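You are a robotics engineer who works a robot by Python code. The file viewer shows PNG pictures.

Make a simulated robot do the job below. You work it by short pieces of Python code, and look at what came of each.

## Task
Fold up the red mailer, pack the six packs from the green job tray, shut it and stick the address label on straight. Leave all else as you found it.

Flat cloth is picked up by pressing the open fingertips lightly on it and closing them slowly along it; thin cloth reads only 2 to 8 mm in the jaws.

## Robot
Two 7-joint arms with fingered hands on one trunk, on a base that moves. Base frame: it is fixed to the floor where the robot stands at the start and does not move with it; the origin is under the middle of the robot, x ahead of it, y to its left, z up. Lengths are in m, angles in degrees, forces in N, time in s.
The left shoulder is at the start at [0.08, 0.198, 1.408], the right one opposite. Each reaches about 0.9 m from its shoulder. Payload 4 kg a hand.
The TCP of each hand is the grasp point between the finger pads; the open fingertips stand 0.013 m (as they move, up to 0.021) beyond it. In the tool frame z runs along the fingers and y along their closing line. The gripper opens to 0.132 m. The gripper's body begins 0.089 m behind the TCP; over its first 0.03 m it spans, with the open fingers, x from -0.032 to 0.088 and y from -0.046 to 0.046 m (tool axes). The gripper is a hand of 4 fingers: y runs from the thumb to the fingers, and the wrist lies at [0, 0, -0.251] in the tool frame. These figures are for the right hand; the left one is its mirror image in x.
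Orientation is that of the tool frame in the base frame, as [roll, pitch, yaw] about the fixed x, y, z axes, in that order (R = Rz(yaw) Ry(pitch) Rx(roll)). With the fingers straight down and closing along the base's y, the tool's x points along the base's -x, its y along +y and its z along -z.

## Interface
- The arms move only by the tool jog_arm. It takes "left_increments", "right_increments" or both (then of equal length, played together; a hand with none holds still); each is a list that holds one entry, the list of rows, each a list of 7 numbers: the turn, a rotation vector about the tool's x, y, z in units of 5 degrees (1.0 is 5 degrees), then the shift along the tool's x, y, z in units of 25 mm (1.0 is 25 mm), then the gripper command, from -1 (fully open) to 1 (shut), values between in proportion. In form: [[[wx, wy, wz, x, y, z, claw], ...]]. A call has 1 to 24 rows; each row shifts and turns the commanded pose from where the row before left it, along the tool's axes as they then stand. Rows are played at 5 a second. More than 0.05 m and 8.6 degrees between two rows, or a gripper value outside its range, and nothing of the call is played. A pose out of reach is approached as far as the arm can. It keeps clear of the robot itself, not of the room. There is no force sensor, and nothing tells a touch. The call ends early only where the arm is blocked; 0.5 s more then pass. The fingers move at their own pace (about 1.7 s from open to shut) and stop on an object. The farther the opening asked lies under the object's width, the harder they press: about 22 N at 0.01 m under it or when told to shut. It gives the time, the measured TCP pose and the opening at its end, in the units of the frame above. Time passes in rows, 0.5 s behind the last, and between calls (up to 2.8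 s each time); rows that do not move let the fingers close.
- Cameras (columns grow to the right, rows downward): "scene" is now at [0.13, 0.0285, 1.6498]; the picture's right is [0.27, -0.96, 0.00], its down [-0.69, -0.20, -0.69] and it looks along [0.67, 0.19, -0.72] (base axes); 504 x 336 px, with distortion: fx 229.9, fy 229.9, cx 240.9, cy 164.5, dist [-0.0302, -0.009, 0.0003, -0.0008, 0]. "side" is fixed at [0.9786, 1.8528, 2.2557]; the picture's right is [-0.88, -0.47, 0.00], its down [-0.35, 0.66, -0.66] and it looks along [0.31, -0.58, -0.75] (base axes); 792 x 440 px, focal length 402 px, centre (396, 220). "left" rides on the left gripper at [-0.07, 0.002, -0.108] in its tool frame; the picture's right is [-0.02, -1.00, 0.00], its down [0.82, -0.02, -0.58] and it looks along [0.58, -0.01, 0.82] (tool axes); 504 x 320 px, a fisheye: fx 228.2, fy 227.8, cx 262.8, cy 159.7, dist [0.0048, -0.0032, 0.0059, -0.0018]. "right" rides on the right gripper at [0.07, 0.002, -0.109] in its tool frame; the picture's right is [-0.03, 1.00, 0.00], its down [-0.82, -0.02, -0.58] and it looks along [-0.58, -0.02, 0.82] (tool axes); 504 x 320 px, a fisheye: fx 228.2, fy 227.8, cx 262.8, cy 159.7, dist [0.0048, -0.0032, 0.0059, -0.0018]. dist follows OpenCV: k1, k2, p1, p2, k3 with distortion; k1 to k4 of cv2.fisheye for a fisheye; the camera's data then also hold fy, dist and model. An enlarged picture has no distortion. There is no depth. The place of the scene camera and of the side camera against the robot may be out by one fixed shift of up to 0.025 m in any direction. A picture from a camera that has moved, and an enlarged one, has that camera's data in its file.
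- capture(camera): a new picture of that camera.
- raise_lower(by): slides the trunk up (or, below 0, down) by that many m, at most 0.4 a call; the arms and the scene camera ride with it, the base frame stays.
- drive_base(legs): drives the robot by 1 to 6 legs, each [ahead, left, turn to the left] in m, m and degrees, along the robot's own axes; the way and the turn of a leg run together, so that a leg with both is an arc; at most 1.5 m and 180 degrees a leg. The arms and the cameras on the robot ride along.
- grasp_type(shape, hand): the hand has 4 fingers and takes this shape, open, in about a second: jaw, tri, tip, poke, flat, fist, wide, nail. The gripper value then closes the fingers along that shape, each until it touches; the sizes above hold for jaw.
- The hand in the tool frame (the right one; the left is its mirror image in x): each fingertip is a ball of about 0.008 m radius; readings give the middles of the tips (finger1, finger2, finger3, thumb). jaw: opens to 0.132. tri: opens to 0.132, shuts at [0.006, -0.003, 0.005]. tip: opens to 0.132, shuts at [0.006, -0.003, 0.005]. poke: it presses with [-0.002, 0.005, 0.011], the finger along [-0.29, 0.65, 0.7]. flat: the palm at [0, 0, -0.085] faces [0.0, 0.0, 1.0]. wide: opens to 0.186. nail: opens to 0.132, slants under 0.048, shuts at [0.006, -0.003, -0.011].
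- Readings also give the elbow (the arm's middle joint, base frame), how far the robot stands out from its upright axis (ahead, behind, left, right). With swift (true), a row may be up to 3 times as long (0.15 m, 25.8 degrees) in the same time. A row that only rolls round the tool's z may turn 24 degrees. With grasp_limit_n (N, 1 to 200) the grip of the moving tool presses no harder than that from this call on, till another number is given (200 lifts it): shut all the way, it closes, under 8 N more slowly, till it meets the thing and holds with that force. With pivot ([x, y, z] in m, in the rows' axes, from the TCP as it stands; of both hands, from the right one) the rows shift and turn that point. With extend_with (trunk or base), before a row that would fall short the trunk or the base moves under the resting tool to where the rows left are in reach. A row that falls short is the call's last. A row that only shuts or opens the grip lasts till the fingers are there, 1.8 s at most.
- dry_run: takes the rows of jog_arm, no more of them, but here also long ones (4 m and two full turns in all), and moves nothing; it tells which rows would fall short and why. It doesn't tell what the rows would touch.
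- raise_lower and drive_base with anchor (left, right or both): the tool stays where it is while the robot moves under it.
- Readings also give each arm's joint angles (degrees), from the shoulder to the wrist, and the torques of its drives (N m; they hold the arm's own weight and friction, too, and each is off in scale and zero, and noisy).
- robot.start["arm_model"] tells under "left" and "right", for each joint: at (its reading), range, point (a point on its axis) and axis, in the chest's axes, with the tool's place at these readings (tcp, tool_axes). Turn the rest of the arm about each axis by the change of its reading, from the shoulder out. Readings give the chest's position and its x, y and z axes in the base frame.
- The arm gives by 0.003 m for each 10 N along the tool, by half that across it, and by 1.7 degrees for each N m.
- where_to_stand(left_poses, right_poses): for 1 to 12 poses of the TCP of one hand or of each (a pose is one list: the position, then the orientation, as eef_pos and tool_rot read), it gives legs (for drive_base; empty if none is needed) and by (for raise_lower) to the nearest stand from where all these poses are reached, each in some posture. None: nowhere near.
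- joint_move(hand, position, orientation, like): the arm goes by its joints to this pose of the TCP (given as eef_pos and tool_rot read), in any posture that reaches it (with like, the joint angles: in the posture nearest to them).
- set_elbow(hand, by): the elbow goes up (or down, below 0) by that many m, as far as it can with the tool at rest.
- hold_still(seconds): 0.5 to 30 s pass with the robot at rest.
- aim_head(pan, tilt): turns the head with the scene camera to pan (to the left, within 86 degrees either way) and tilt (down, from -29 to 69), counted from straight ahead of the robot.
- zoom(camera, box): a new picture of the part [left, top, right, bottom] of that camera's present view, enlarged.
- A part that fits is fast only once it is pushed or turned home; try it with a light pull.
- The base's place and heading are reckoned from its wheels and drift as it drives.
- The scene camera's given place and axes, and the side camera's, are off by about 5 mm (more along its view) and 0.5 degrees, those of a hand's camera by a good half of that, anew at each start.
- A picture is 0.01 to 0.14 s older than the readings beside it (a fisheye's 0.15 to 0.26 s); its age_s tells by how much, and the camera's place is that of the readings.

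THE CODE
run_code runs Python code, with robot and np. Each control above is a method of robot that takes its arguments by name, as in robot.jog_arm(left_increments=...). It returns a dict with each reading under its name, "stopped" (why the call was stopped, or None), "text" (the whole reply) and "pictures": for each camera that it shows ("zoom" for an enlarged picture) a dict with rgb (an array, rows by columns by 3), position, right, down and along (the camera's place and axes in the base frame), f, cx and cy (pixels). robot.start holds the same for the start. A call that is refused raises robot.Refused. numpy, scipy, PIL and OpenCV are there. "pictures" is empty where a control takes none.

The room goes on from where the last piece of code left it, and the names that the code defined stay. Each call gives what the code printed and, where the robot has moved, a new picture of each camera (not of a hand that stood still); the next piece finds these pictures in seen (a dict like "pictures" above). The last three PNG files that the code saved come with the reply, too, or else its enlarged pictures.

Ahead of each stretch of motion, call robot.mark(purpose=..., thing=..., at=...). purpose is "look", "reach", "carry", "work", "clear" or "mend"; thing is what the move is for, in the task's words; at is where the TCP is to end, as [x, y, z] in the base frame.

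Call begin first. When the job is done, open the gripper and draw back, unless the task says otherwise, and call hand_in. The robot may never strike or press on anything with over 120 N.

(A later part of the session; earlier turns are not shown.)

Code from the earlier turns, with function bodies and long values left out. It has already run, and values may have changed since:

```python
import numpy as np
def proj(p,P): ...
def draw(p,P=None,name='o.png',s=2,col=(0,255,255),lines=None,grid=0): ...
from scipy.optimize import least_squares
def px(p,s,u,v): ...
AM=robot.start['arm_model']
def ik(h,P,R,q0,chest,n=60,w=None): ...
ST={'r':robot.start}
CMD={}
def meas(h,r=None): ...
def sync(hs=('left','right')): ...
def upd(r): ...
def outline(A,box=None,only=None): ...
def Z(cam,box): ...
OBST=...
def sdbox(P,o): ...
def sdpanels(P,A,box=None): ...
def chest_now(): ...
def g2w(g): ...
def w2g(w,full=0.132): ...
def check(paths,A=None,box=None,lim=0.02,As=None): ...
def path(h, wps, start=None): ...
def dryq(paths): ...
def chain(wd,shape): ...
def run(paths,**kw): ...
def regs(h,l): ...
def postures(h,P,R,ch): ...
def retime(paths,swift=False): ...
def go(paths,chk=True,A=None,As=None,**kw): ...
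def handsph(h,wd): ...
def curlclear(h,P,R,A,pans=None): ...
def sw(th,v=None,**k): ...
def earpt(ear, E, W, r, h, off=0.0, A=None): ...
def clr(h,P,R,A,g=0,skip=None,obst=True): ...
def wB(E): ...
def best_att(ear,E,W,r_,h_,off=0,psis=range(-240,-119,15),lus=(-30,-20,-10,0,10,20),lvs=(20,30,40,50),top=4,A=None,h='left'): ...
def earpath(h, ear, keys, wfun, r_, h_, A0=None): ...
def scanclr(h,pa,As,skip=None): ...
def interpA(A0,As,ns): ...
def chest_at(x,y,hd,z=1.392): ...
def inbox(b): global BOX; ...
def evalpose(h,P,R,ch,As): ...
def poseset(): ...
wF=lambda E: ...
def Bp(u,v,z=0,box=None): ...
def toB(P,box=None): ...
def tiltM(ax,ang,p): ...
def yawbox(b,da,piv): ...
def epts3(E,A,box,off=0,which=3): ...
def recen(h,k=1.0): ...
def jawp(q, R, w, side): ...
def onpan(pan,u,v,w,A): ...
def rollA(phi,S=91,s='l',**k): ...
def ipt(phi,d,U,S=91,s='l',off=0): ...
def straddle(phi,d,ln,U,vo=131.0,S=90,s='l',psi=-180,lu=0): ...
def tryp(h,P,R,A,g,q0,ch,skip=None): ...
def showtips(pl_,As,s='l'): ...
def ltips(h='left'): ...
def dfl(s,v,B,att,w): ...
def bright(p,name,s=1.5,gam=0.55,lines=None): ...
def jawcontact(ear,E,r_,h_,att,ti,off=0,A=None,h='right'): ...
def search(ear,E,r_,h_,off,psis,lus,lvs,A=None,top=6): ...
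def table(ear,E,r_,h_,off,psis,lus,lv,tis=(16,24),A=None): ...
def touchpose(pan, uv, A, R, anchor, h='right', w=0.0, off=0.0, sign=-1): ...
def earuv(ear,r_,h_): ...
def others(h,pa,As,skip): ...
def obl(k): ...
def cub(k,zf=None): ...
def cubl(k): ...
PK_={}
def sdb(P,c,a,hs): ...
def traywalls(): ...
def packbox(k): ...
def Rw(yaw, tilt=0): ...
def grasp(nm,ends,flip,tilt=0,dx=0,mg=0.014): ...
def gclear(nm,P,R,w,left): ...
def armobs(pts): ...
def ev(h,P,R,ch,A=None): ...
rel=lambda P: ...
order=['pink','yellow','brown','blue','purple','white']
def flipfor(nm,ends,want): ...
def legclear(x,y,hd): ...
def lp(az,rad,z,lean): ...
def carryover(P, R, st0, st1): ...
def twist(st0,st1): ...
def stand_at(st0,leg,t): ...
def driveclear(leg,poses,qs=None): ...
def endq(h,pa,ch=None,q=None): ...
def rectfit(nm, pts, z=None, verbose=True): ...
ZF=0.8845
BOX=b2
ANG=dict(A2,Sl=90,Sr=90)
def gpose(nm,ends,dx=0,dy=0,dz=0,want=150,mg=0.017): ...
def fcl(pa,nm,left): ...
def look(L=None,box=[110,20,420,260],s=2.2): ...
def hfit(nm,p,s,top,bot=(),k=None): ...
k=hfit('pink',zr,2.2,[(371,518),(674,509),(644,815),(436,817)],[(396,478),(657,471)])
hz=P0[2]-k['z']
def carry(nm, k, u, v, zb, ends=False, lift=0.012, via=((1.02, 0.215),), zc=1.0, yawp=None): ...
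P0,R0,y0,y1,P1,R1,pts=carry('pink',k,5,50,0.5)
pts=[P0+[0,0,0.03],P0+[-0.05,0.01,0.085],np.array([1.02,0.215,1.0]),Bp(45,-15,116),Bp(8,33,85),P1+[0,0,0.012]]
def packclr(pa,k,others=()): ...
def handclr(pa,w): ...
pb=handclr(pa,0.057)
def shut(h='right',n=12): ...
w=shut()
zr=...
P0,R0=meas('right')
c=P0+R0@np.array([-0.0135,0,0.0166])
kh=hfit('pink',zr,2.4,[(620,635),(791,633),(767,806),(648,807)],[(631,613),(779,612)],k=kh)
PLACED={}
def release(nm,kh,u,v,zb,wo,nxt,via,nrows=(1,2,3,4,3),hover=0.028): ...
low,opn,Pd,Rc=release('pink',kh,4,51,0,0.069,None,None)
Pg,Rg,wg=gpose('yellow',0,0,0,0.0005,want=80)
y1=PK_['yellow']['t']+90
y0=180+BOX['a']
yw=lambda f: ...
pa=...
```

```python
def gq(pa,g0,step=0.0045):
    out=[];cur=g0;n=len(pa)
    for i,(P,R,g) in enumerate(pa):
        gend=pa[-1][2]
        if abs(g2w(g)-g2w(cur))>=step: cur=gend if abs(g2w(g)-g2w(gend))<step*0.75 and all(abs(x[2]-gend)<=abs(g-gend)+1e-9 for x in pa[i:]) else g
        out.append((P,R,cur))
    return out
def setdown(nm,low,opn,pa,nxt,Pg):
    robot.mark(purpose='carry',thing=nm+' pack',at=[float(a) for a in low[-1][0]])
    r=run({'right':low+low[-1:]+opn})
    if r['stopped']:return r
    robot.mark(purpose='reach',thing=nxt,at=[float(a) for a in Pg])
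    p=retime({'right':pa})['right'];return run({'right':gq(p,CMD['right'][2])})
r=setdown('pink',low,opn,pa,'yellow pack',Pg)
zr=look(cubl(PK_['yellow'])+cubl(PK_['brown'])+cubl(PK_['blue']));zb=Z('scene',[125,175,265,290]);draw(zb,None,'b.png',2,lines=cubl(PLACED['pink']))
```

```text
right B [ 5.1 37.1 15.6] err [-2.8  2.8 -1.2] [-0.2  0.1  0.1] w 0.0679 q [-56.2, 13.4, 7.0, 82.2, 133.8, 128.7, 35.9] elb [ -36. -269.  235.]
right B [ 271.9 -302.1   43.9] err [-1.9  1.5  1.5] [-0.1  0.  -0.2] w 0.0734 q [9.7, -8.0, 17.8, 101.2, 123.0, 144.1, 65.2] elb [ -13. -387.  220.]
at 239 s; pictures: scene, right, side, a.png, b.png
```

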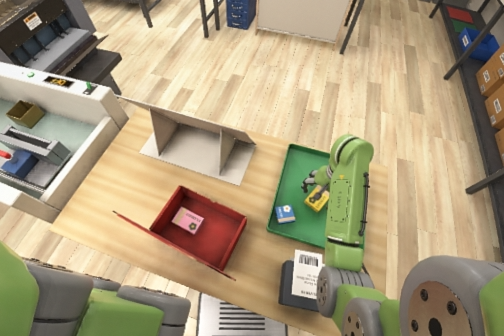

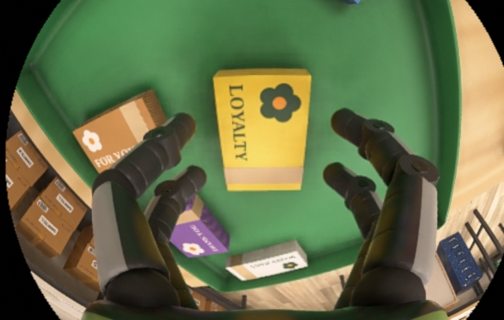

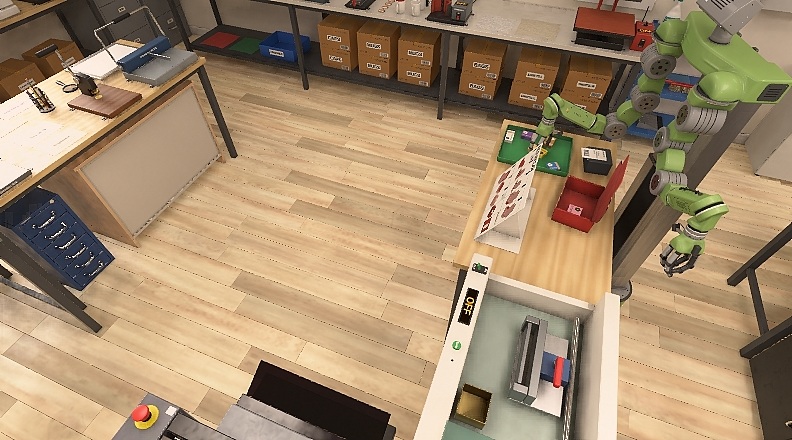

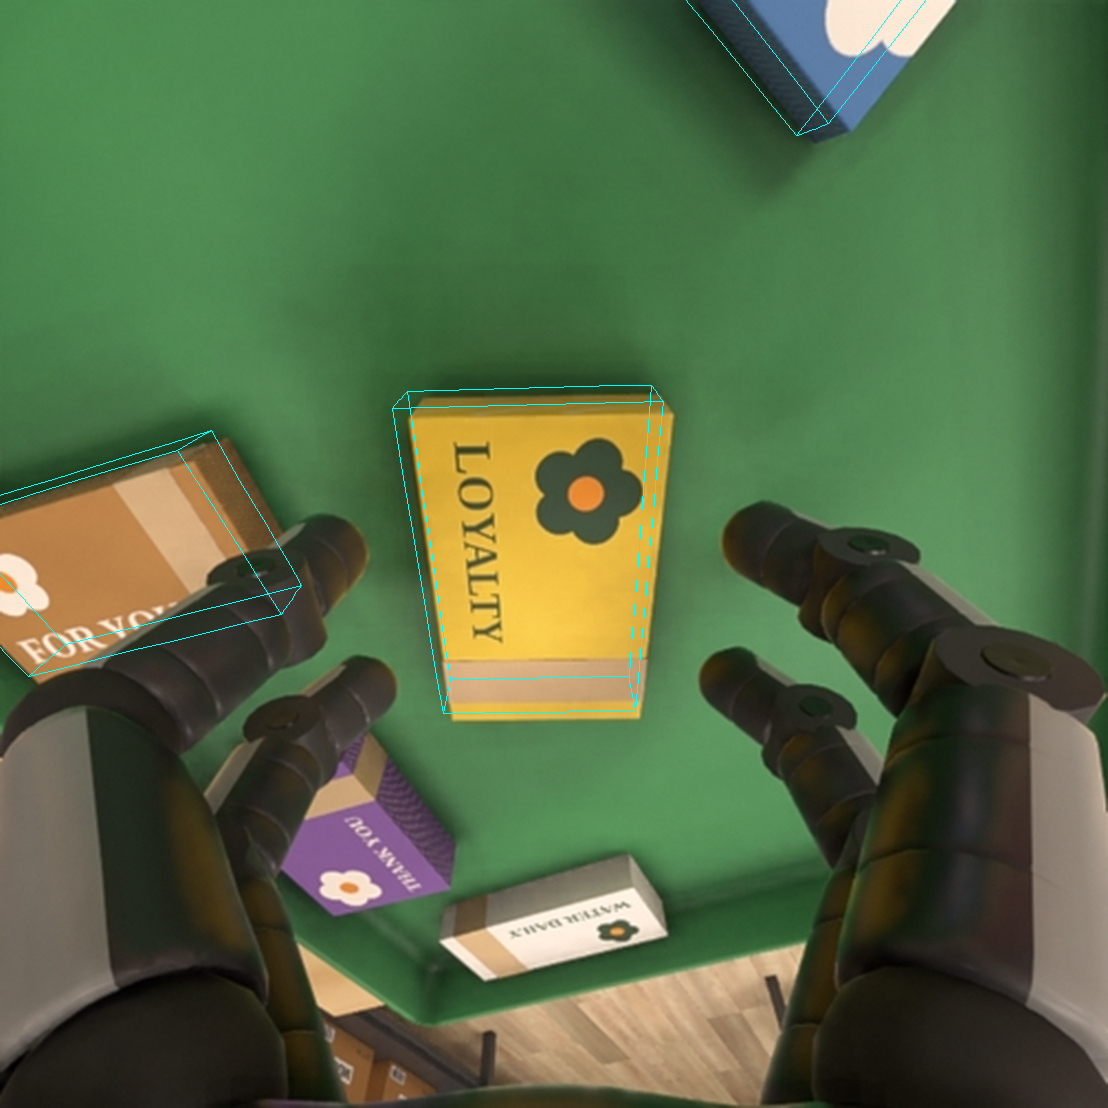

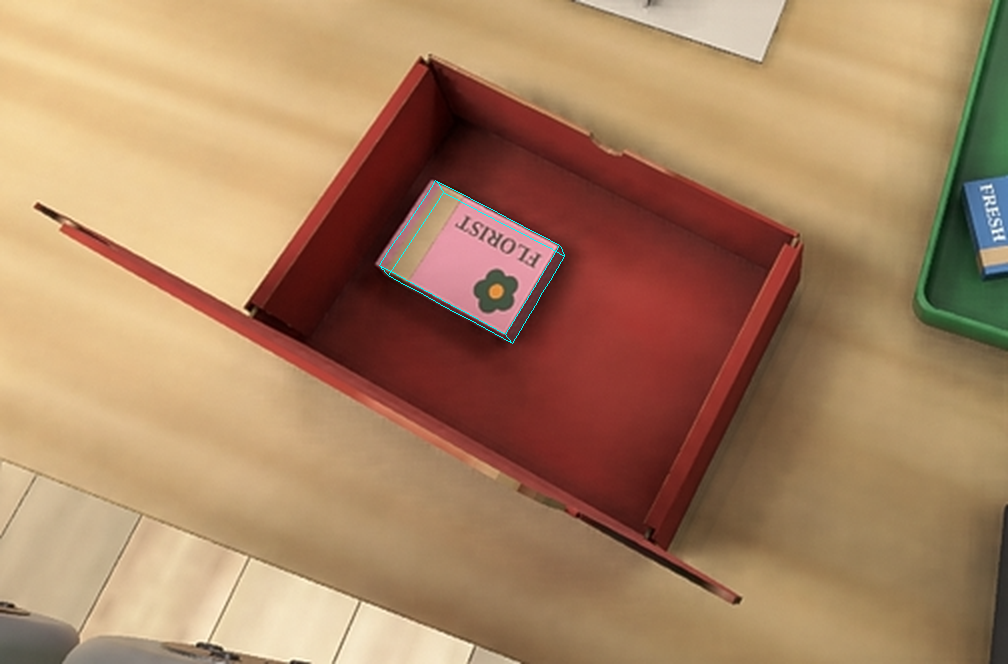

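```python
k=hfit('yellow',zr,2.2,[(410,417),(674,413),(640,718),(451,720)],[(422,399),(663,394)])
def goal(k,ends,dx=0,dy=0,tipz=0.009,want=None):
    R0=meas('right')[1];yaw0=np.degrees(np.arctan2(R0[1,1],R0[0,1]));y=k['t']+(0 if ends else 90);y=yaw0+(y-yaw0+90)%180-90;R=Rw(y)
    return np.array([k['x'],k['y'],k['z']+tipz+0.005])+R[:,0]*dx+R[:,1]*dy,R,y%360
def carrypath(k,Pg,Rg,y0,u,v,zb,lift=0.012,mid=(),ns=(2,4,6,2,3),y1=None,err=(-2.5,3,-1)):
    o=(np.array([k['x'],k['y'],k['z']])-Pg)@Rg;o[1]=0;y1=(180+BOX['a']) if y1 is None else y1;R1=Rw(y1);P1=Bp(u,v,zb)-R1@o-np.array(err)/1000
    yw=lambda f:Rw(y0+(y1-y0)*f);top=max(0.882+0.075+0.022-o[2]*(o[2]<0),P1[2]+0.03);Q=np.r_[P1[:2],top]
    d=(Q-Pg);d[2]=0;e=d/np.linalg.norm(d)
    wps=[(Pg+[0,0,0.03],Rg,1,ns[0]),(mid[0] if mid else np.r_[(Pg+e*0.06)[:2],0.982],yw(0.28),1,ns[1]),(Q-e*0.045+[0,0,0.004],yw(0.93),1,ns[2]),(Q-e*0.004-[0,0,0.022],R1,1,ns[3]),(P1+[0,0,lift],R1,1,ns[4])]
    return path('right',wps,start=[Pg,Rg,1.0]),P1,o
def packclr2(pa,k,Pg,Rg,others=()):
    T,B=cub(k);E=np.vstack([np.linspace(B[i],B[i-1],5) for i in range(4)]+[T]);loc=(E-Pg)@Rg;out=[]
    for P,R,g in pa:
        X=P+loc@R.T;D={n:sdb(X,*b) for n,b in traywalls().items()};D.update({n:sdb(X,*packbox(PK_[n])) for n in others});D.update({n:sdb(X,*packbox(b)) for n,b in PLACED.items()});D.update(sdpanels(X,ANG));D.update({n:sdbox(X,OBST[n]) for n in('card','label')})
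        d={n:v.min()*1000 for n,v in D.items()};n=min(d,key=d.get);out.append('%s%.0f'%(n,d[n]))
    print('pack:',' '.join(out))
recen('right');Pg,Rg,y0=goal(k,0);dn=path('right',[(Pg,Rg,None,3)])
pa,P1,o=carrypath(k,Pg,Rg,y0,3,-50,0,err=(-1,1.5,-2.5));packclr2(pa,k,Pg,Rg,order[2:]);fcl(dn,'yellow',order[2:]);check({'right':dn+[(P,R,w2g(0.057)) for P,R,g in pa]},lim=0.03);print(dryq({'right':dn+pa}))
def pickgo(nm,dn,pa,P1,wexp,n=10):
    robot.mark(purpose='reach',thing=nm+' pack',at=[float(a) for a in dn[-1][0]])
    r=run({'right':dn});w=shut(n=n)
    if not(wexp-0.009<w<wexp+0.003):print('unexpected width');return
    global GRIP;GRIP=meas('right')
    robot.mark(purpose='carry',thing=nm+' pack',at=[float(a) for a in P1])
    return run(retime({'right':pa}))
```

```text
yellow [ 2.8  1.8 -0.2 -0.7] res [-1.   0.   0.9  0.2  0.7 -0.7 -0.2 -1.  -0.4  0.1  0.1  0.9]
pack: purple39 purple41 brown54 blue58 blue65 blue68 wL62 wL55 F50 Sr14 Rr13 Sr13 Rr6 Ir16 Ir18 Ir18 base14
brown19 brown17 brown14
20 rows; right/tip/tray -22@2, right/fing/tray -10@2, right/tip/table 5@2 {'right': array([-54.,  -9.,  24.,  93., 129., 136.,  29.])}
every row is in reach
at 239 s; pictures: scene, side
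```

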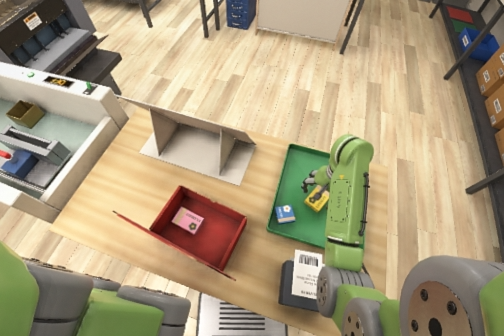

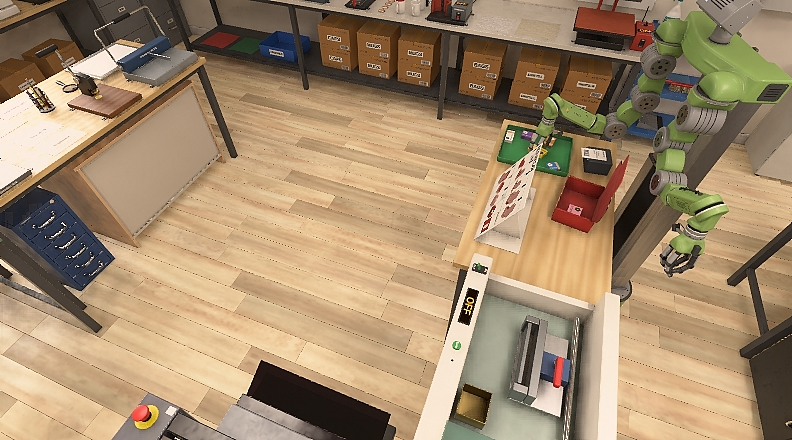

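```python
def carrypath(k,Pg,Rg,y0,u,v,zb,lift=0.012,mid=(),ns=(2,4,6,2,3),y1=None,err=(-2.5,3,-1)):
    o=(np.array([k['x'],k['y'],k['z']])-Pg)@Rg;o[1]=0;y1=(180+BOX['a']) if y1 is None else y1;R1=Rw(y1);P1=Bp(u,v,zb)-R1@o-np.array(err)/1000
    yw=lambda f:Rw(y0+(y1-y0)*f);top=0.882+0.075+0.026+o[2];Q=np.r_[P1[:2],top]
    d=(Q-Pg);d[2]=0;e=d/np.linalg.norm(d);zl=max(top-0.03,P1[2]+lift+0.012)
    wps=[(Pg+[0,0,0.03],Rg,1,ns[0]),(mid[0] if len(mid) else np.r_[(Pg+e*0.06)[:2],0.985],yw(0.28),1,ns[1]),(Q-e*0.03+[0,0,0.003],yw(0.96),1,ns[2]),(np.r_[Q[:2]+[0,0.003*(v<0)],zl],R1,1,ns[3]),(P1+[0,0,lift],R1,1,ns[4])]
    return path('right',wps,start=[Pg,Rg,1.0]),P1,o
pa,P1,o=carrypath(k,Pg,Rg,y0,3,-50,0,err=(-1,1.5,-2.5));packclr2(pa,k,Pg,Rg,order[2:]);d=dryq({'right':dn+pa});print(d)
def inhand(k,Pg,Rg):
    P0,R0=meas('right');o=(np.array([k['x'],k['y'],k['z']])-Pg)@Rg;o[1]=0;c=P0+R0@o;D=R0@Rg.T
    return dict(k,x=c[0],y=c[1],z=c[2],t=k['t']+np.degrees(np.arctan2(D[1,0],D[0,0])))
if 'short' not in d:
    r=pickgo('yellow',dn,pa,P1,k['b']);kh=inhand(k,*GRIP);print(toB([kh['x'],kh['y'],kh['z']]))
    zr=look(cubl(kh)+outline(ANG,only=['base','F','Ir']))
```

```text
pack: purple39 purple41 brown54 blue58 blue65 blue71 wL68 wL65 Sr47 Rr29 Sr30 Rr30 Rr23 Ir22 Ir22 pink19 base14
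every row is in reach
right B [ 275.6 -301.    15.7] err [-1.   0.9 -0.5] [-0.1  0.1  0.1] w 0.0734 q [9.9, -5.8, 12.9, 99.2, 129.4, 135.4, 71.8] elb [ -14. -384.  216.]
shut None 0.0509 [[18.0, 35.1, 5.0], [-18.2, 33.5, 4.7], [-17.6, -32.9, 4.2], [18.9, -31.9, 4.9]]
right B [  5.6 -52.8  26.8] err [ 1.6 -1.3 -1.7] [-0.1 -0.1  0.2] w 0.0505 q [-54.6, -9.7, 23.1, 93.5, 128.8, 136.1, 29.3] elb [ -45. -352.  226.]
[  5.607  -52.0335  13.5367]
at 246 s; pictures: scene, right, side, a.png
```

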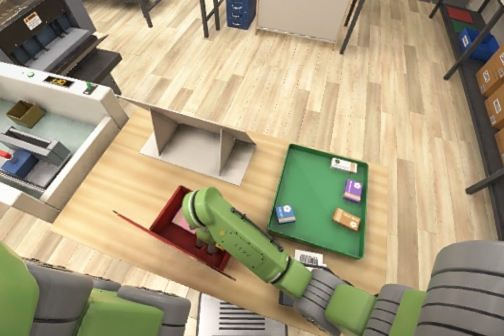

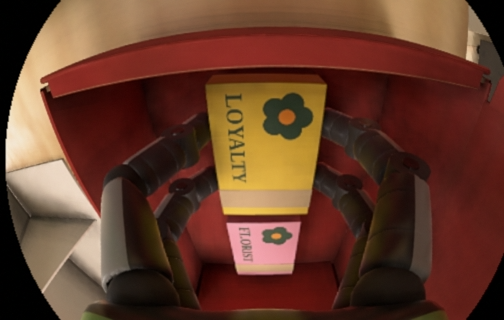

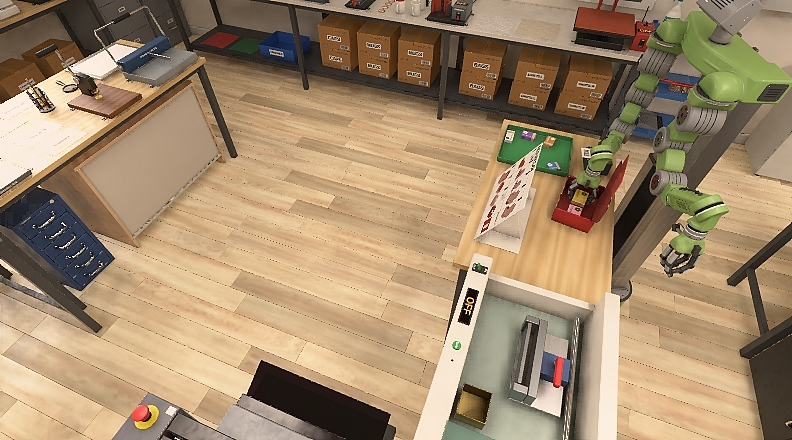

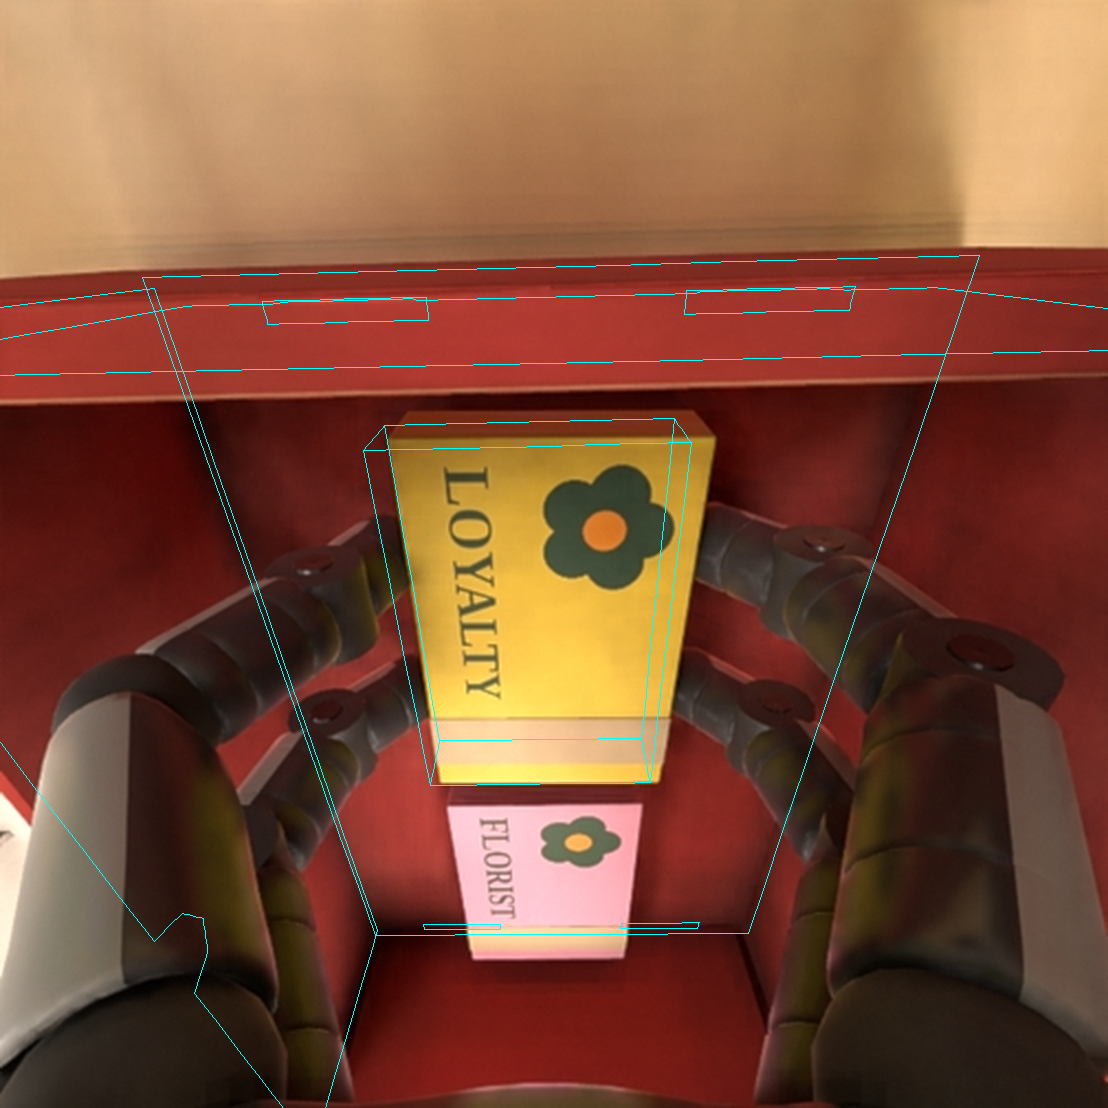

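```python
kh=hfit('yellow',zr,2.2,[(389,437),(715,436),(659,782),(441,783)],[(406,412),(692,411)],k=kh);print(toB([kh['x'],kh['y'],kh['z']]))
for n in('brown','blue','purple','white'):PK_[n]['x']+=0.0015;PK_[n]['y']+=0.001
def awaypath(Pd,Rc,g,Pg,Rg,y0,y1,wg,ns=(2,2,6,4,3),hover=0.027,via=None):
    yw=lambda f:Rw(y0+(y1-y0)*f);top=0.882+0.075+0.035;d=Pg-Pd;d[2]=0;e=d/np.linalg.norm(d);z1=max(Pd[2]+0.028,0.945)
    wps=[(np.r_[Pd[:2],z1],Rc,g,ns[0]),(np.r_[Pd[:2]+e[:2]*0.012,max(top,z1+0.015)],yw(0.02),g,ns[1]),(np.r_[((Pd+Pg)/2)[:2],top+0.008] if via is None else via,yw(0.45),g,ns[2]),(np.r_[(Pg-e*0.04)[:2],0.975],yw(0.9),w2g(wg),ns[3]),(Pg+[0,0,hover],Rg,w2g(wg),ns[4])]
    return path('right',wps,start=[Pd,Rc,g])
low,opn,Pd,Rc=release('yellow',kh,3,-49,0,0.068,None,None)
Pg,Rg,wg=gpose('brown',0,-0.002,0,0.0005,want=170)
pa=awaypath(Pd,Rc,opn[-1][2],Pg,Rg,180+BOX['a'],PK_['brown']['t']+90,wg,ns=(2,2,4,4,2))
check({'right':low+opn+pa},lim=0.035);fcl(pa,'brown',order[2:]);d=dryq({'right':low+opn+pa});print(d)
if 'short' not in d:
    r=setdown('yellow',low,opn,pa,'brown pack',Pg)
    zr=look(cubl(PK_['brown'])+cubl(PK_['purple'])+cubl(PK_['blue']));zb=Z('scene',[125,175,265,290]);draw(zb,None,'b.png',2,lines=cubl(PLACED['pink'])+cubl(PLACED['yellow']))
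```

```text
yellow [-3.4 -1.4 -0.3 -1. ] res [-1.5  0.3  0.4  0.1  0.6 -1.3 -0.7 -1.7 -0.6  1.   1.8  0.8]
[  2.209  -53.5008  13.2055]
17 rows; right/tip/tray -3@16, right/tip/base 2@1, right/tip/table 4@1, right/fing/F 12@2 {'right': array([ 28., -32.,  49.,  89., 131., 132., -49.])}
wN114 wN118 wN124 wN126 wN106 wL78 wL73 wN73 wN71 wN69 wN70 brown61 brown42 brown18
every row is in reach
right B [  8.8 -48.2  14.2] err [ 4.  -1.3 -1.1] [ 0.  -0.   0.2] w 0.0728 q [-54.2, -8.0, 20.9, 91.9, 131.4, 132.5, 31.4] elb [ -45. -348.  223.]
STOPPED 0 stopped in row 12 (right hand): the arm was blocked (arm near the robot's body); the commanded pose is now the measured one
time: 251.7
left_eef_pos: [0.4978, 0.7295, 1.0871]
left_tool_rot: [177.2, -13.9, 116.3]
left_gripper_width: 0.0
left_shape: jaw
left_fingertips: [[-0.0171, 0.0072, 0.0044], [0.0174, 0.0138, 0.0069], [0.018, 0.0132, -0.01], [-0.0183, -0.003, 0.0039]]
left_joint angles: [79.7, -23.8, 70.4, 79.1, 57.7, -145.1, -20.7]
left_joint torques: [-1.24, 10.3, 10.91, 9.27, 0.03, 0.0, -0.23]
left_elbow: [0.5814, 0.4081, 1.1831]
right_eef_pos: [1.0007, 0.061, 0.9898]
right_tool_rot: [180.0, -0.2, -92.4]
right_gripper_width: 0.0494
right_shape: jaw
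right_fingertips: [[0.018, 0.0294, 0.0047], [-0.018, 0.03, 0.
right B [ 177.7 -305.8  107.7] err [-63.2 101.3  64.3] [-0.2  0.   0.7] w 0.0494 q [4.6, -45.1, 57.9, 100.8, 117.7, 150.4, -39.5] elb [ -96. -413.  272.]
at 252 s; pictures: scene, right, side, a.png, b.png
```

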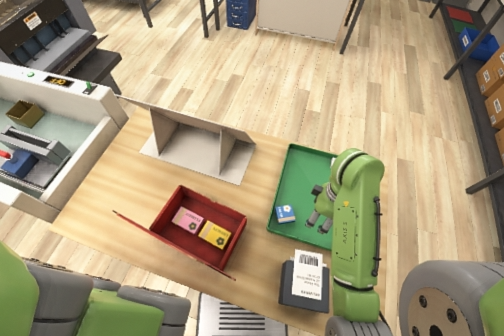

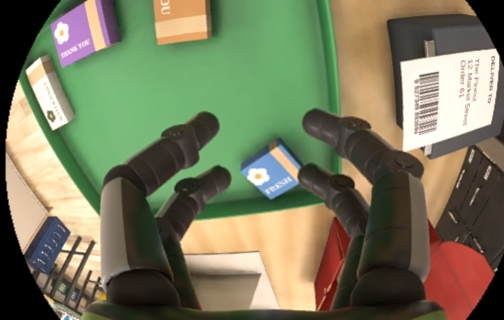

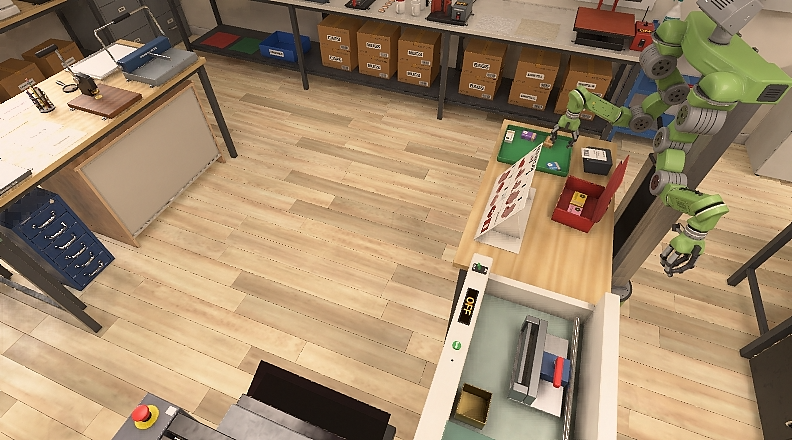

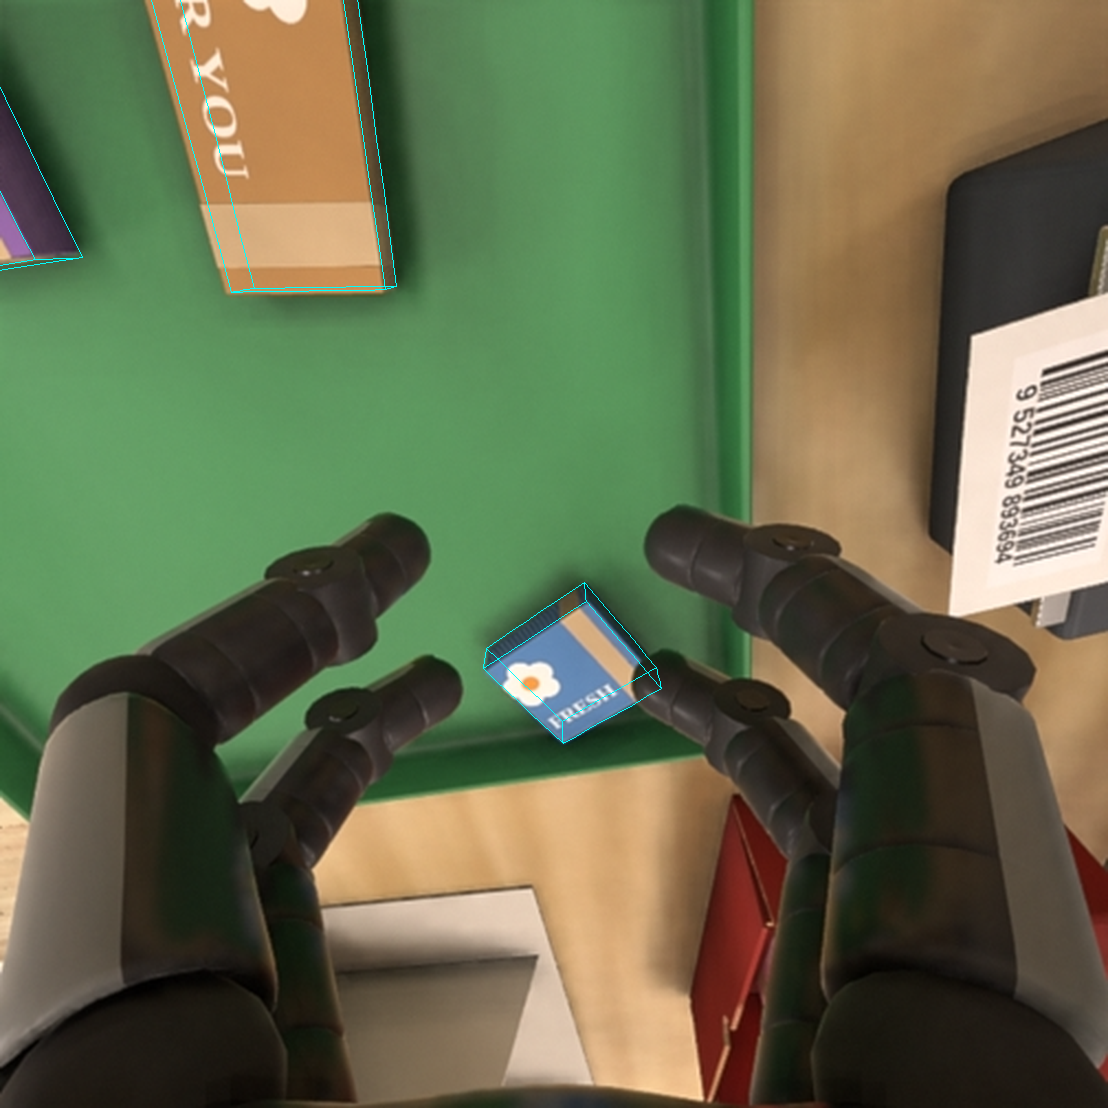

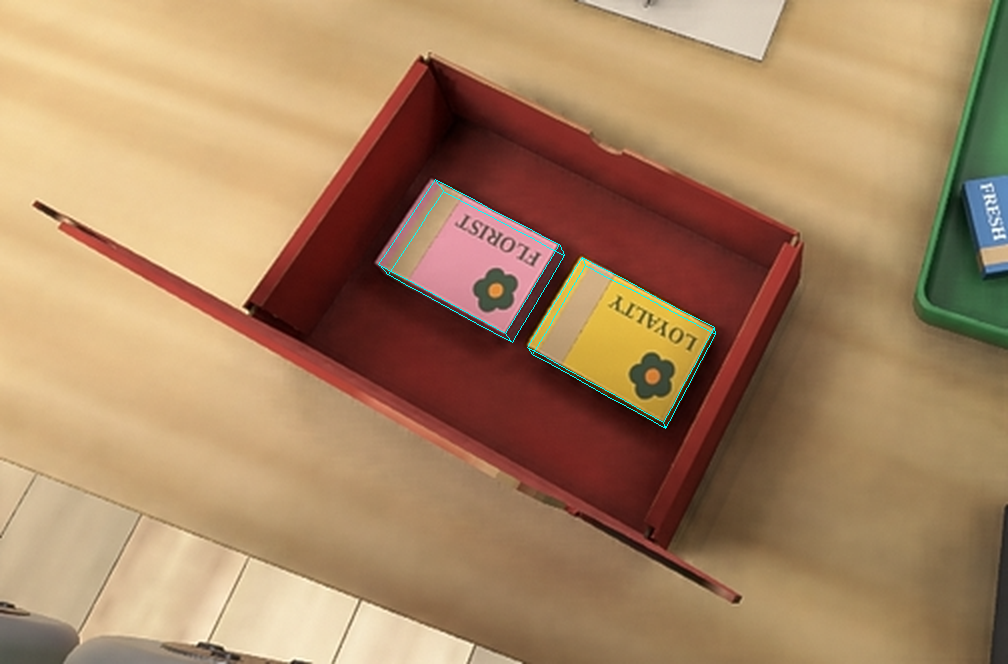

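```python
print(ST['r']['text'][600:1800]);sync(('right',))
ch=chest_now();shr=ch[0]+ch[1]@np.array(AM['right']['point'][1]);print(shr)
for rad in(0.24,0.27,0.3,0.33,0.36):
    o=[]
    for z in(0.9,0.93,0.96,0.99,1.01):
        ps=[p[0][0] for p in postures('right',np.array([shr[0]+rad,shr[1],z]),Rw(150),ch) if p[1]<116]
        o.append((round(min(ps)),round(max(ps))) if ps else None)
    print(rad,o)
def qtrace(pa,h='right'):
    q=np.array(ST['r'][h+'_joint angles']);ch=chest_now();sh=ch[0]+ch[1]@np.array(AM[h]['point'][1]);o=[]
    for P,R,g in pa:
        q=ik(h,P,R,q,ch)[0];o.append('%.0f/%.0f'%(np.hypot(*(P-sh)[:2])*1000,q[1]))
    print('radius/q2',' '.join(o))
Pc,Rc,_=CMD['right']
pa=path('right',[(np.array([1.04,0.03,0.968]),Rg,w2g(wg),2),(Pg+[0,0,0.027],Rg,w2g(wg),3)]);pa=[(P,R,w2g(wg)) for P,R,g in pa];qtrace(pa);fcl(pa,'brown',order[2:]);print(wg,dryq({'right':pa}))
```

```text
0042], [-0.0178, -0.0304, 0.0038], [0.0179, -0.0327, 0.004]]
right_joint angles: [4.6, -45.1, 57.9, 100.8, 117.7, 150.4, -39.5]
right_joint torques: [1.37, 0.85, 8.81, 5.76, -0.11, 0.07, 0.31]
right_elbow: [0.7254, -0.0412, 1.1539]
right joints allow a turn about the tool's z of: [220.0, -150.0]
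trunk travel left (down, up): [-0.835, 0.005]
robot x, y, heading: [0.6124, 0.1215, 24.8]
stands out: [0.399, 0.275, 0.632, 0.305]
chest position: [0.6138, 0.12, 1.4267]
chest axes: [[0.9071, 0.421, -0.0006], [-0.421, 0.9071, -0.0007], [0.0002, 0.0008, 1.0]]
head pan, tilt: [0.1, 60.0]
stopped in row 12 (right hand): the arm was blocked (arm near the robot's body); the commanded pose is now the measured one
[ 0.7673 -0.0277  1.427 ]
0.24 [(-45, -23), (-44, 2), (-42, -33), (-45, -45), None]
0.27 [(-44, 0), (-43, 1), (-42, -29), (-44, -40), None]
0.3 [(-44, 7), (-44, 7), (-43, -24), (-44, -34), (-43, -40)]
0.33 [(-39, 11), (-39, -8), (-41, -18), (-40, -27), (-38, -32)]
0.36 [(-33, -3), (-33, 22), (-33, -10), (-31, -20), (-33, -24)]
radius/q2 267/-40 279/-37 286/-35 292/-33 295/-31
wN68 brown56 brown42 brown29 brown18
0.061629044676362515 every row is in reach
at 252 s; pictures: scene, side
```

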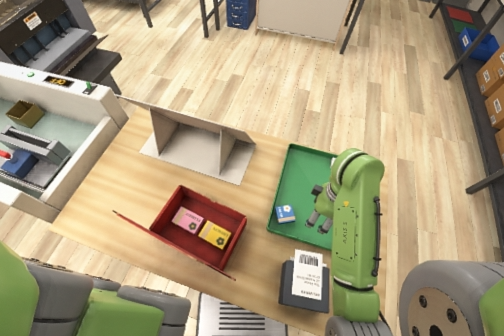

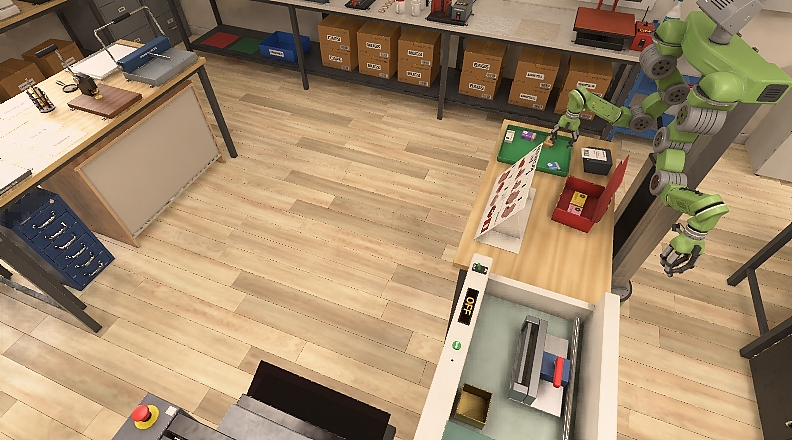

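```python
robot.mark(purpose='reach',thing='brown pack',at=[float(a) for a in Pg])
r=run({'right':pa},grasp_limit_n=200)
zr=look(cubl(PK_['brown'])+cubl(PK_['purple'])+cubl(PK_['blue']));print(r['right_fingertips'])
```

```text
STOPPED 0 stopped in row 2 (right hand): the arm was blocked (arm near the robot's body); the commanded pose is now the measured one
time: 253.1
left_eef_pos: [0.4987, 0.7278, 1.0849]
left_tool_rot: [177.2, -13.9, 116.3]
left_gripper_width: 0.0
left_shape: jaw
left_fingertips: [[-0.0171, 0.0072, 0.0044], [0.0174, 0.0138, 0.0069], [0.018, 0.0132, -0.01], [-0.0183, -0.003, 0.0039]]
left_joint angles: [79.7, -24.0, 70.9, 78.9, 58.0, -145.5, -20.4]
left_joint torques: [-0.98, 10.15, 11.27, 8.93, 0.0, 0.03, -0.25]
left_elbow: [0.5818, 0.4087, 1.1798]
right_eef_pos: [1.0004, 0.0611, 0.9901]
right_tool_rot: [180.0, -0.2, -92.4]
right_gripper_width: 0.0609
right_shape: jaw
right_fingertips: [[0.0183, 0.038, 0.0047], [-0.018, 0.0375
right B [ 177.4 -305.7  108. ] err [-63.5 101.4  64.6] [-0.2  0.   0.7] w 0.0609 q [4.5, -44.7, 57.6, 101.5, 116.1, 152.4, -41.1] elb [ -95. -416.  270.]
[[0.0183, 0.038, 0.0047], [-0.018, 0.0375, 0.0055], [-0.0175, -0.038, 0.0053], [0.0181, -0.0395, 0.0055]]
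at 253 s; pictures: scene, right, side, a.png
```

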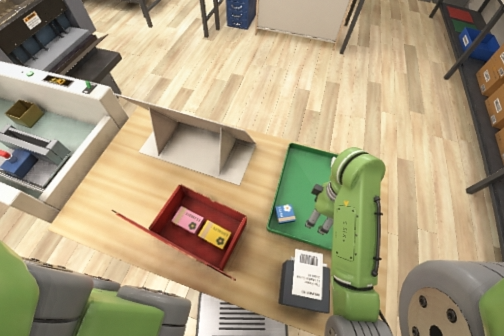

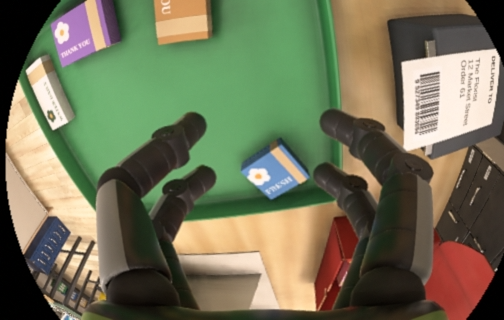

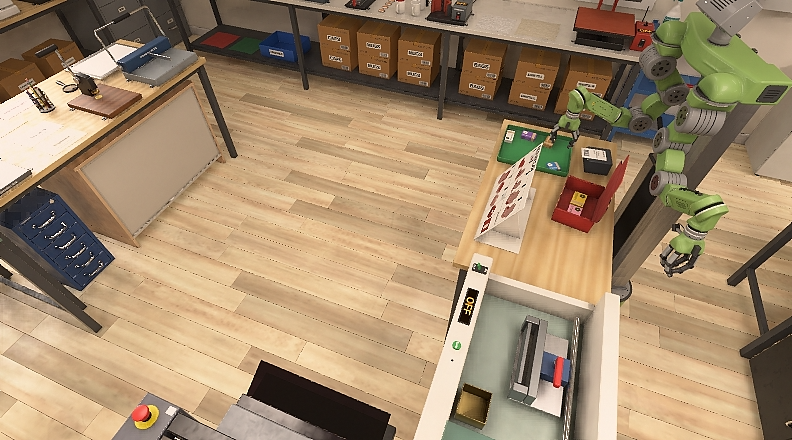

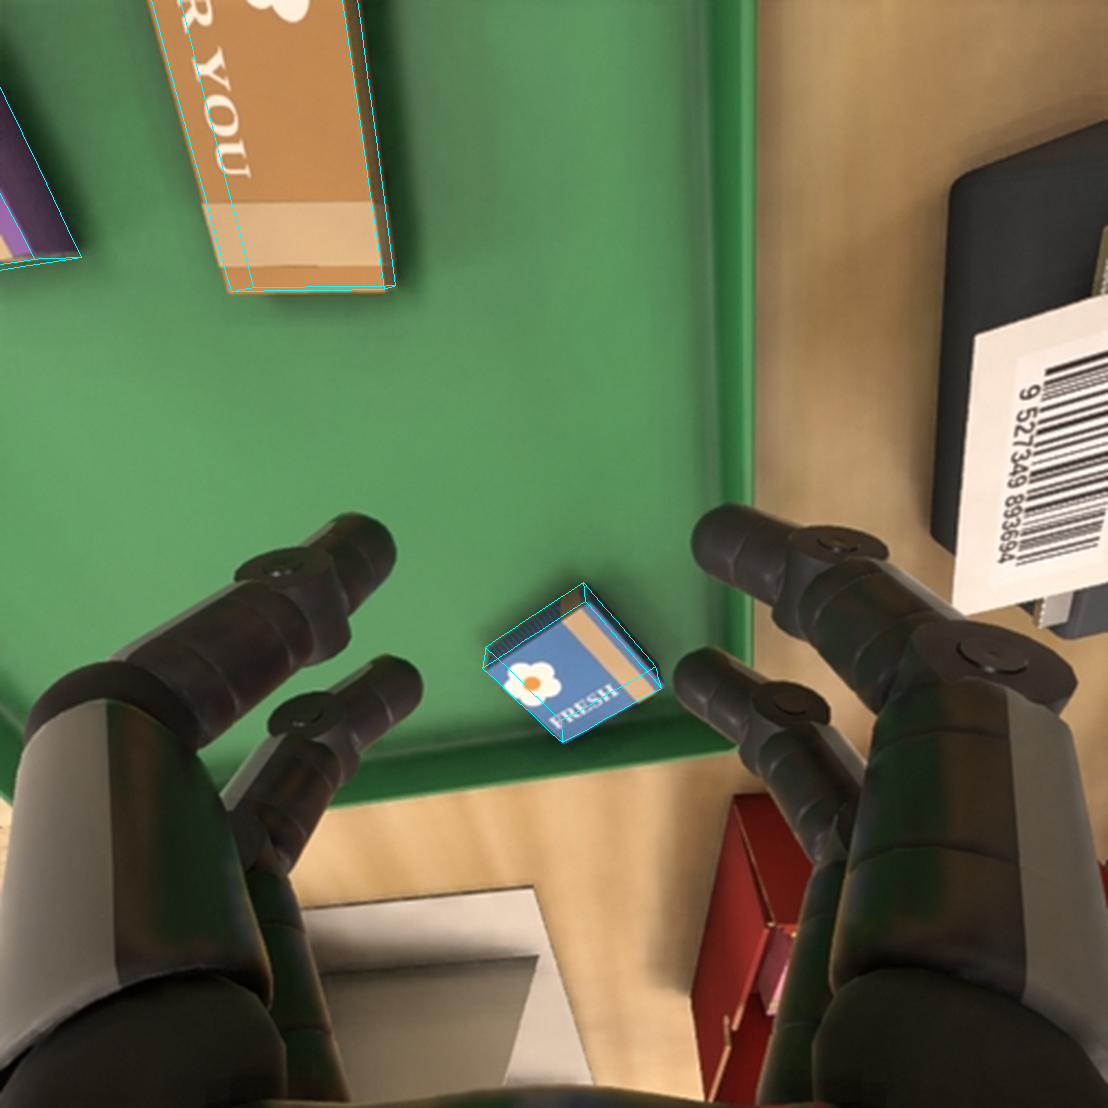

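```python
sync(('right',));Pc,Rc,_=CMD['right'];CMD['right'][2]=w2g(wg)
pol=lambda az,rad,z:np.array([shr[0]+rad*np.cos(np.radians(az)),shr[1]+rad*np.sin(np.radians(az)),z])
azof=lambda P:np.degrees(np.arctan2(P[1]-shr[1],P[0]-shr[0]));a0=azof(Pc);print(a0,azof(Pg))
pa=path('right',[(pol(a0+1,0.285,0.972),Rg,None,2),(pol(a0-4,0.325,0.948),Rg,None,2),(pol(azof(Pg)+4,0.31,0.936),Rg,None,3),(Pg+[0,0,0.027],Rg,None,2)])
qtrace(pa);fcl(pa,'brown',order[2:]);print(dryq({'right':pa}))
robot.mark(purpose='mend',thing='brown pack',at=[float(a) for a in Pg])
r=run(retime({'right':pa}))
zr=look(cubl(PK_['brown'])+cubl(PK_['purple'])+cubl(PK_['blue']));print(r['right_fingertips'])
```

```text
20.858030889325953 -2.676838963347321
radius/q2 267/-39 285/-35 310/-28 325/-24 319/-26 312/-27 310/-28 305/-29 295/-30
wN66 blue60 blue54 blue56 brown40 brown26 brown23 brown18 brown18
every row is in reach
right B [ 240.3 -409.7   41.3] err [-0.6 -2.6 -2.1] [ 0.1 -0.1  0. ] w 0.0611 q [28.3, -31.7, 46.3, 90.9, 130.9, 133.4, -49.5] elb [ -64. -398.  247.]
[[0.0183, 0.038, 0.0047], [-0.018, 0.0375, 0.0055], [-0.0175, -0.038, 0.0053], [0.0181, -0.0395, 0.0055]]
at 256 s; pictures: scene, right, side, a.png
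```

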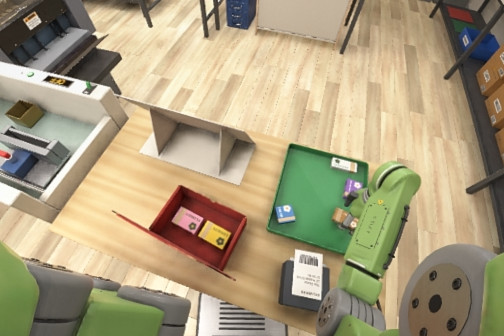

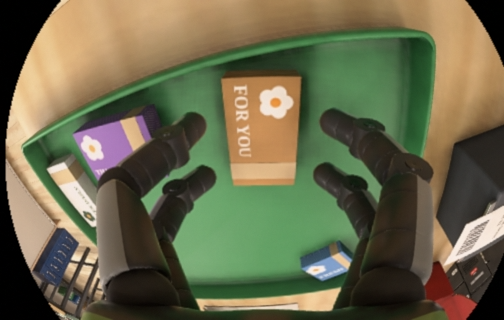

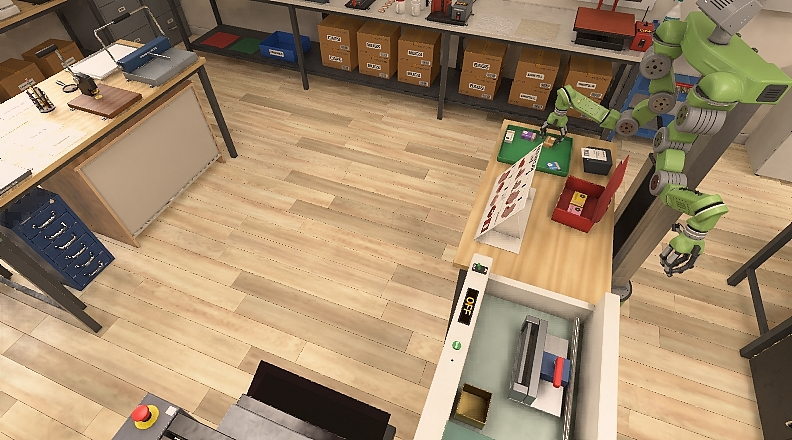

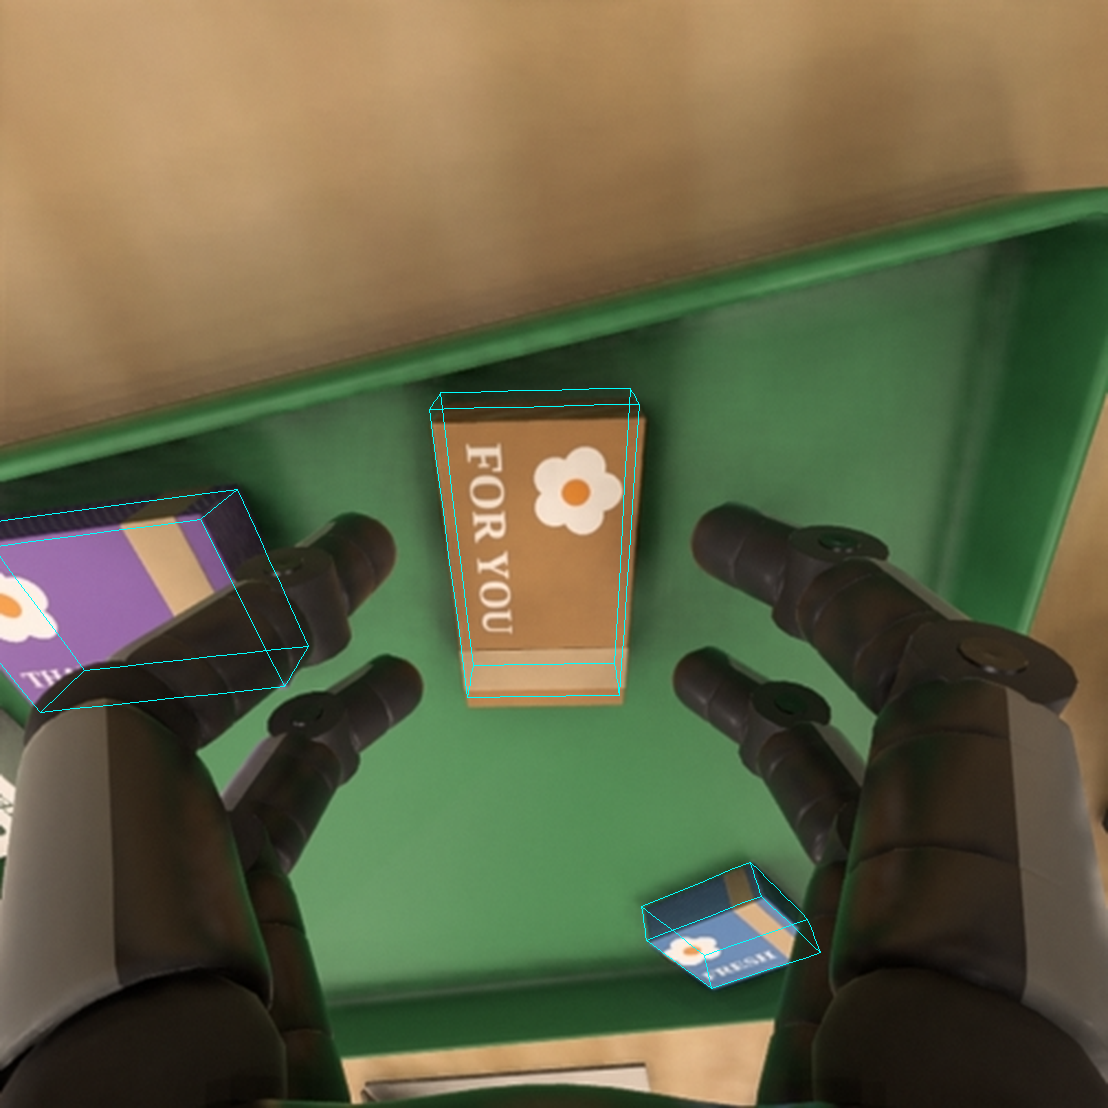

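```python
k=hfit('brown',zr,2.2,[(432,423),(646,418),(623,704),(469,707)])
recen('right');Pg,Rg,y0=goal(k,0,-0.002,tipz=0.0095);dn=path('right',[(Pg,Rg,None,3)])
def carry2(k,Pg,Rg,y0,u,v,zb,vias,ns,lift=0.012,err=(-2.5,3,-1),first=None):
    o=(np.array([k['x'],k['y'],k['z']])-Pg)@Rg;o[1]=0;y1=180+BOX['a'];R1=Rw(y1);P1=Bp(u,v,zb)-R1@o-np.array(err)/1000
    yw=lambda f:Rw(y0+(y1-y0)*f);top=0.882+0.075+0.024+o[2];Q=np.r_[P1[:2],top];d=Q-vias[-1];d[2]=0;e=d/np.linalg.norm(d);zl=max(top-0.03,P1[2]+lift+0.01)
    cum=np.cumsum(ns[1:len(vias)+2])/np.sum(ns[1:len(vias)+2])
    wps=[(Pg+([0,0,0.026] if first is None else first),Rg,1,ns[0])]+[(P,yw(cum[i]),1,ns[1+i]) for i,P in enumerate(vias)]+[(Q-e*0.03+[0,0,0.003],yw(0.98),1,ns[-3]),(np.r_[Q[:2]+[0,0.003*(v<0)],zl],R1,1,ns[-2]),(P1+[0,0,lift],R1,1,ns[-1])]
    return path('right',wps,start=[Pg,Rg,1.0]),P1,o
pa,P1,o=carry2(k,Pg,Rg,y0,2,51,20.9,[pol(12,0.34,0.958),pol(45,0.355,0.998)],(2,3,5,5,2,2),first=[0.006,0.003,0.026])
packclr2(pa,k,Pg,Rg,order[3:]);fcl(dn,'brown',order[3:]);qtrace(dn+pa);check({'right':dn+[(P,R,w2g(0.045)) for P,R,g in pa]},lim=0.03);d=dryq({'right':dn+pa});print(d)
```

```text
brown [-0.7  2.2  1.9 -0.2] res [ 0.8 -0.4 -0.9 -0.3 -0.3  0.7  0.4  0.2]
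pack: wR9 wR10 wR26 purple37 purple45 purple72 wL70 wL60 wL67 card64 card56 F34 F29 F32 F46 Rl36 Il25 Il25 pink13
wR17 wR18 wR18
radius/q2 295/-31 295/-30 295/-30 297/-30 301/-30 311/-29 328/-26 341/-23 344/-23 344/-23 344/-23 348/-23 355/-20 365/-17 379/-13 398/-7 418/-1 435/4 447/8 453/11 453/12 453/13
22 rows; right/tip/tray -25@2, right/fing/tray -8@2, right/tip/table 8@2 {'right': array([-57.,  13.,  16.,  78., 130., 135.,  32.])}
every row is in reach
at 256 s; pictures: scene, side
```

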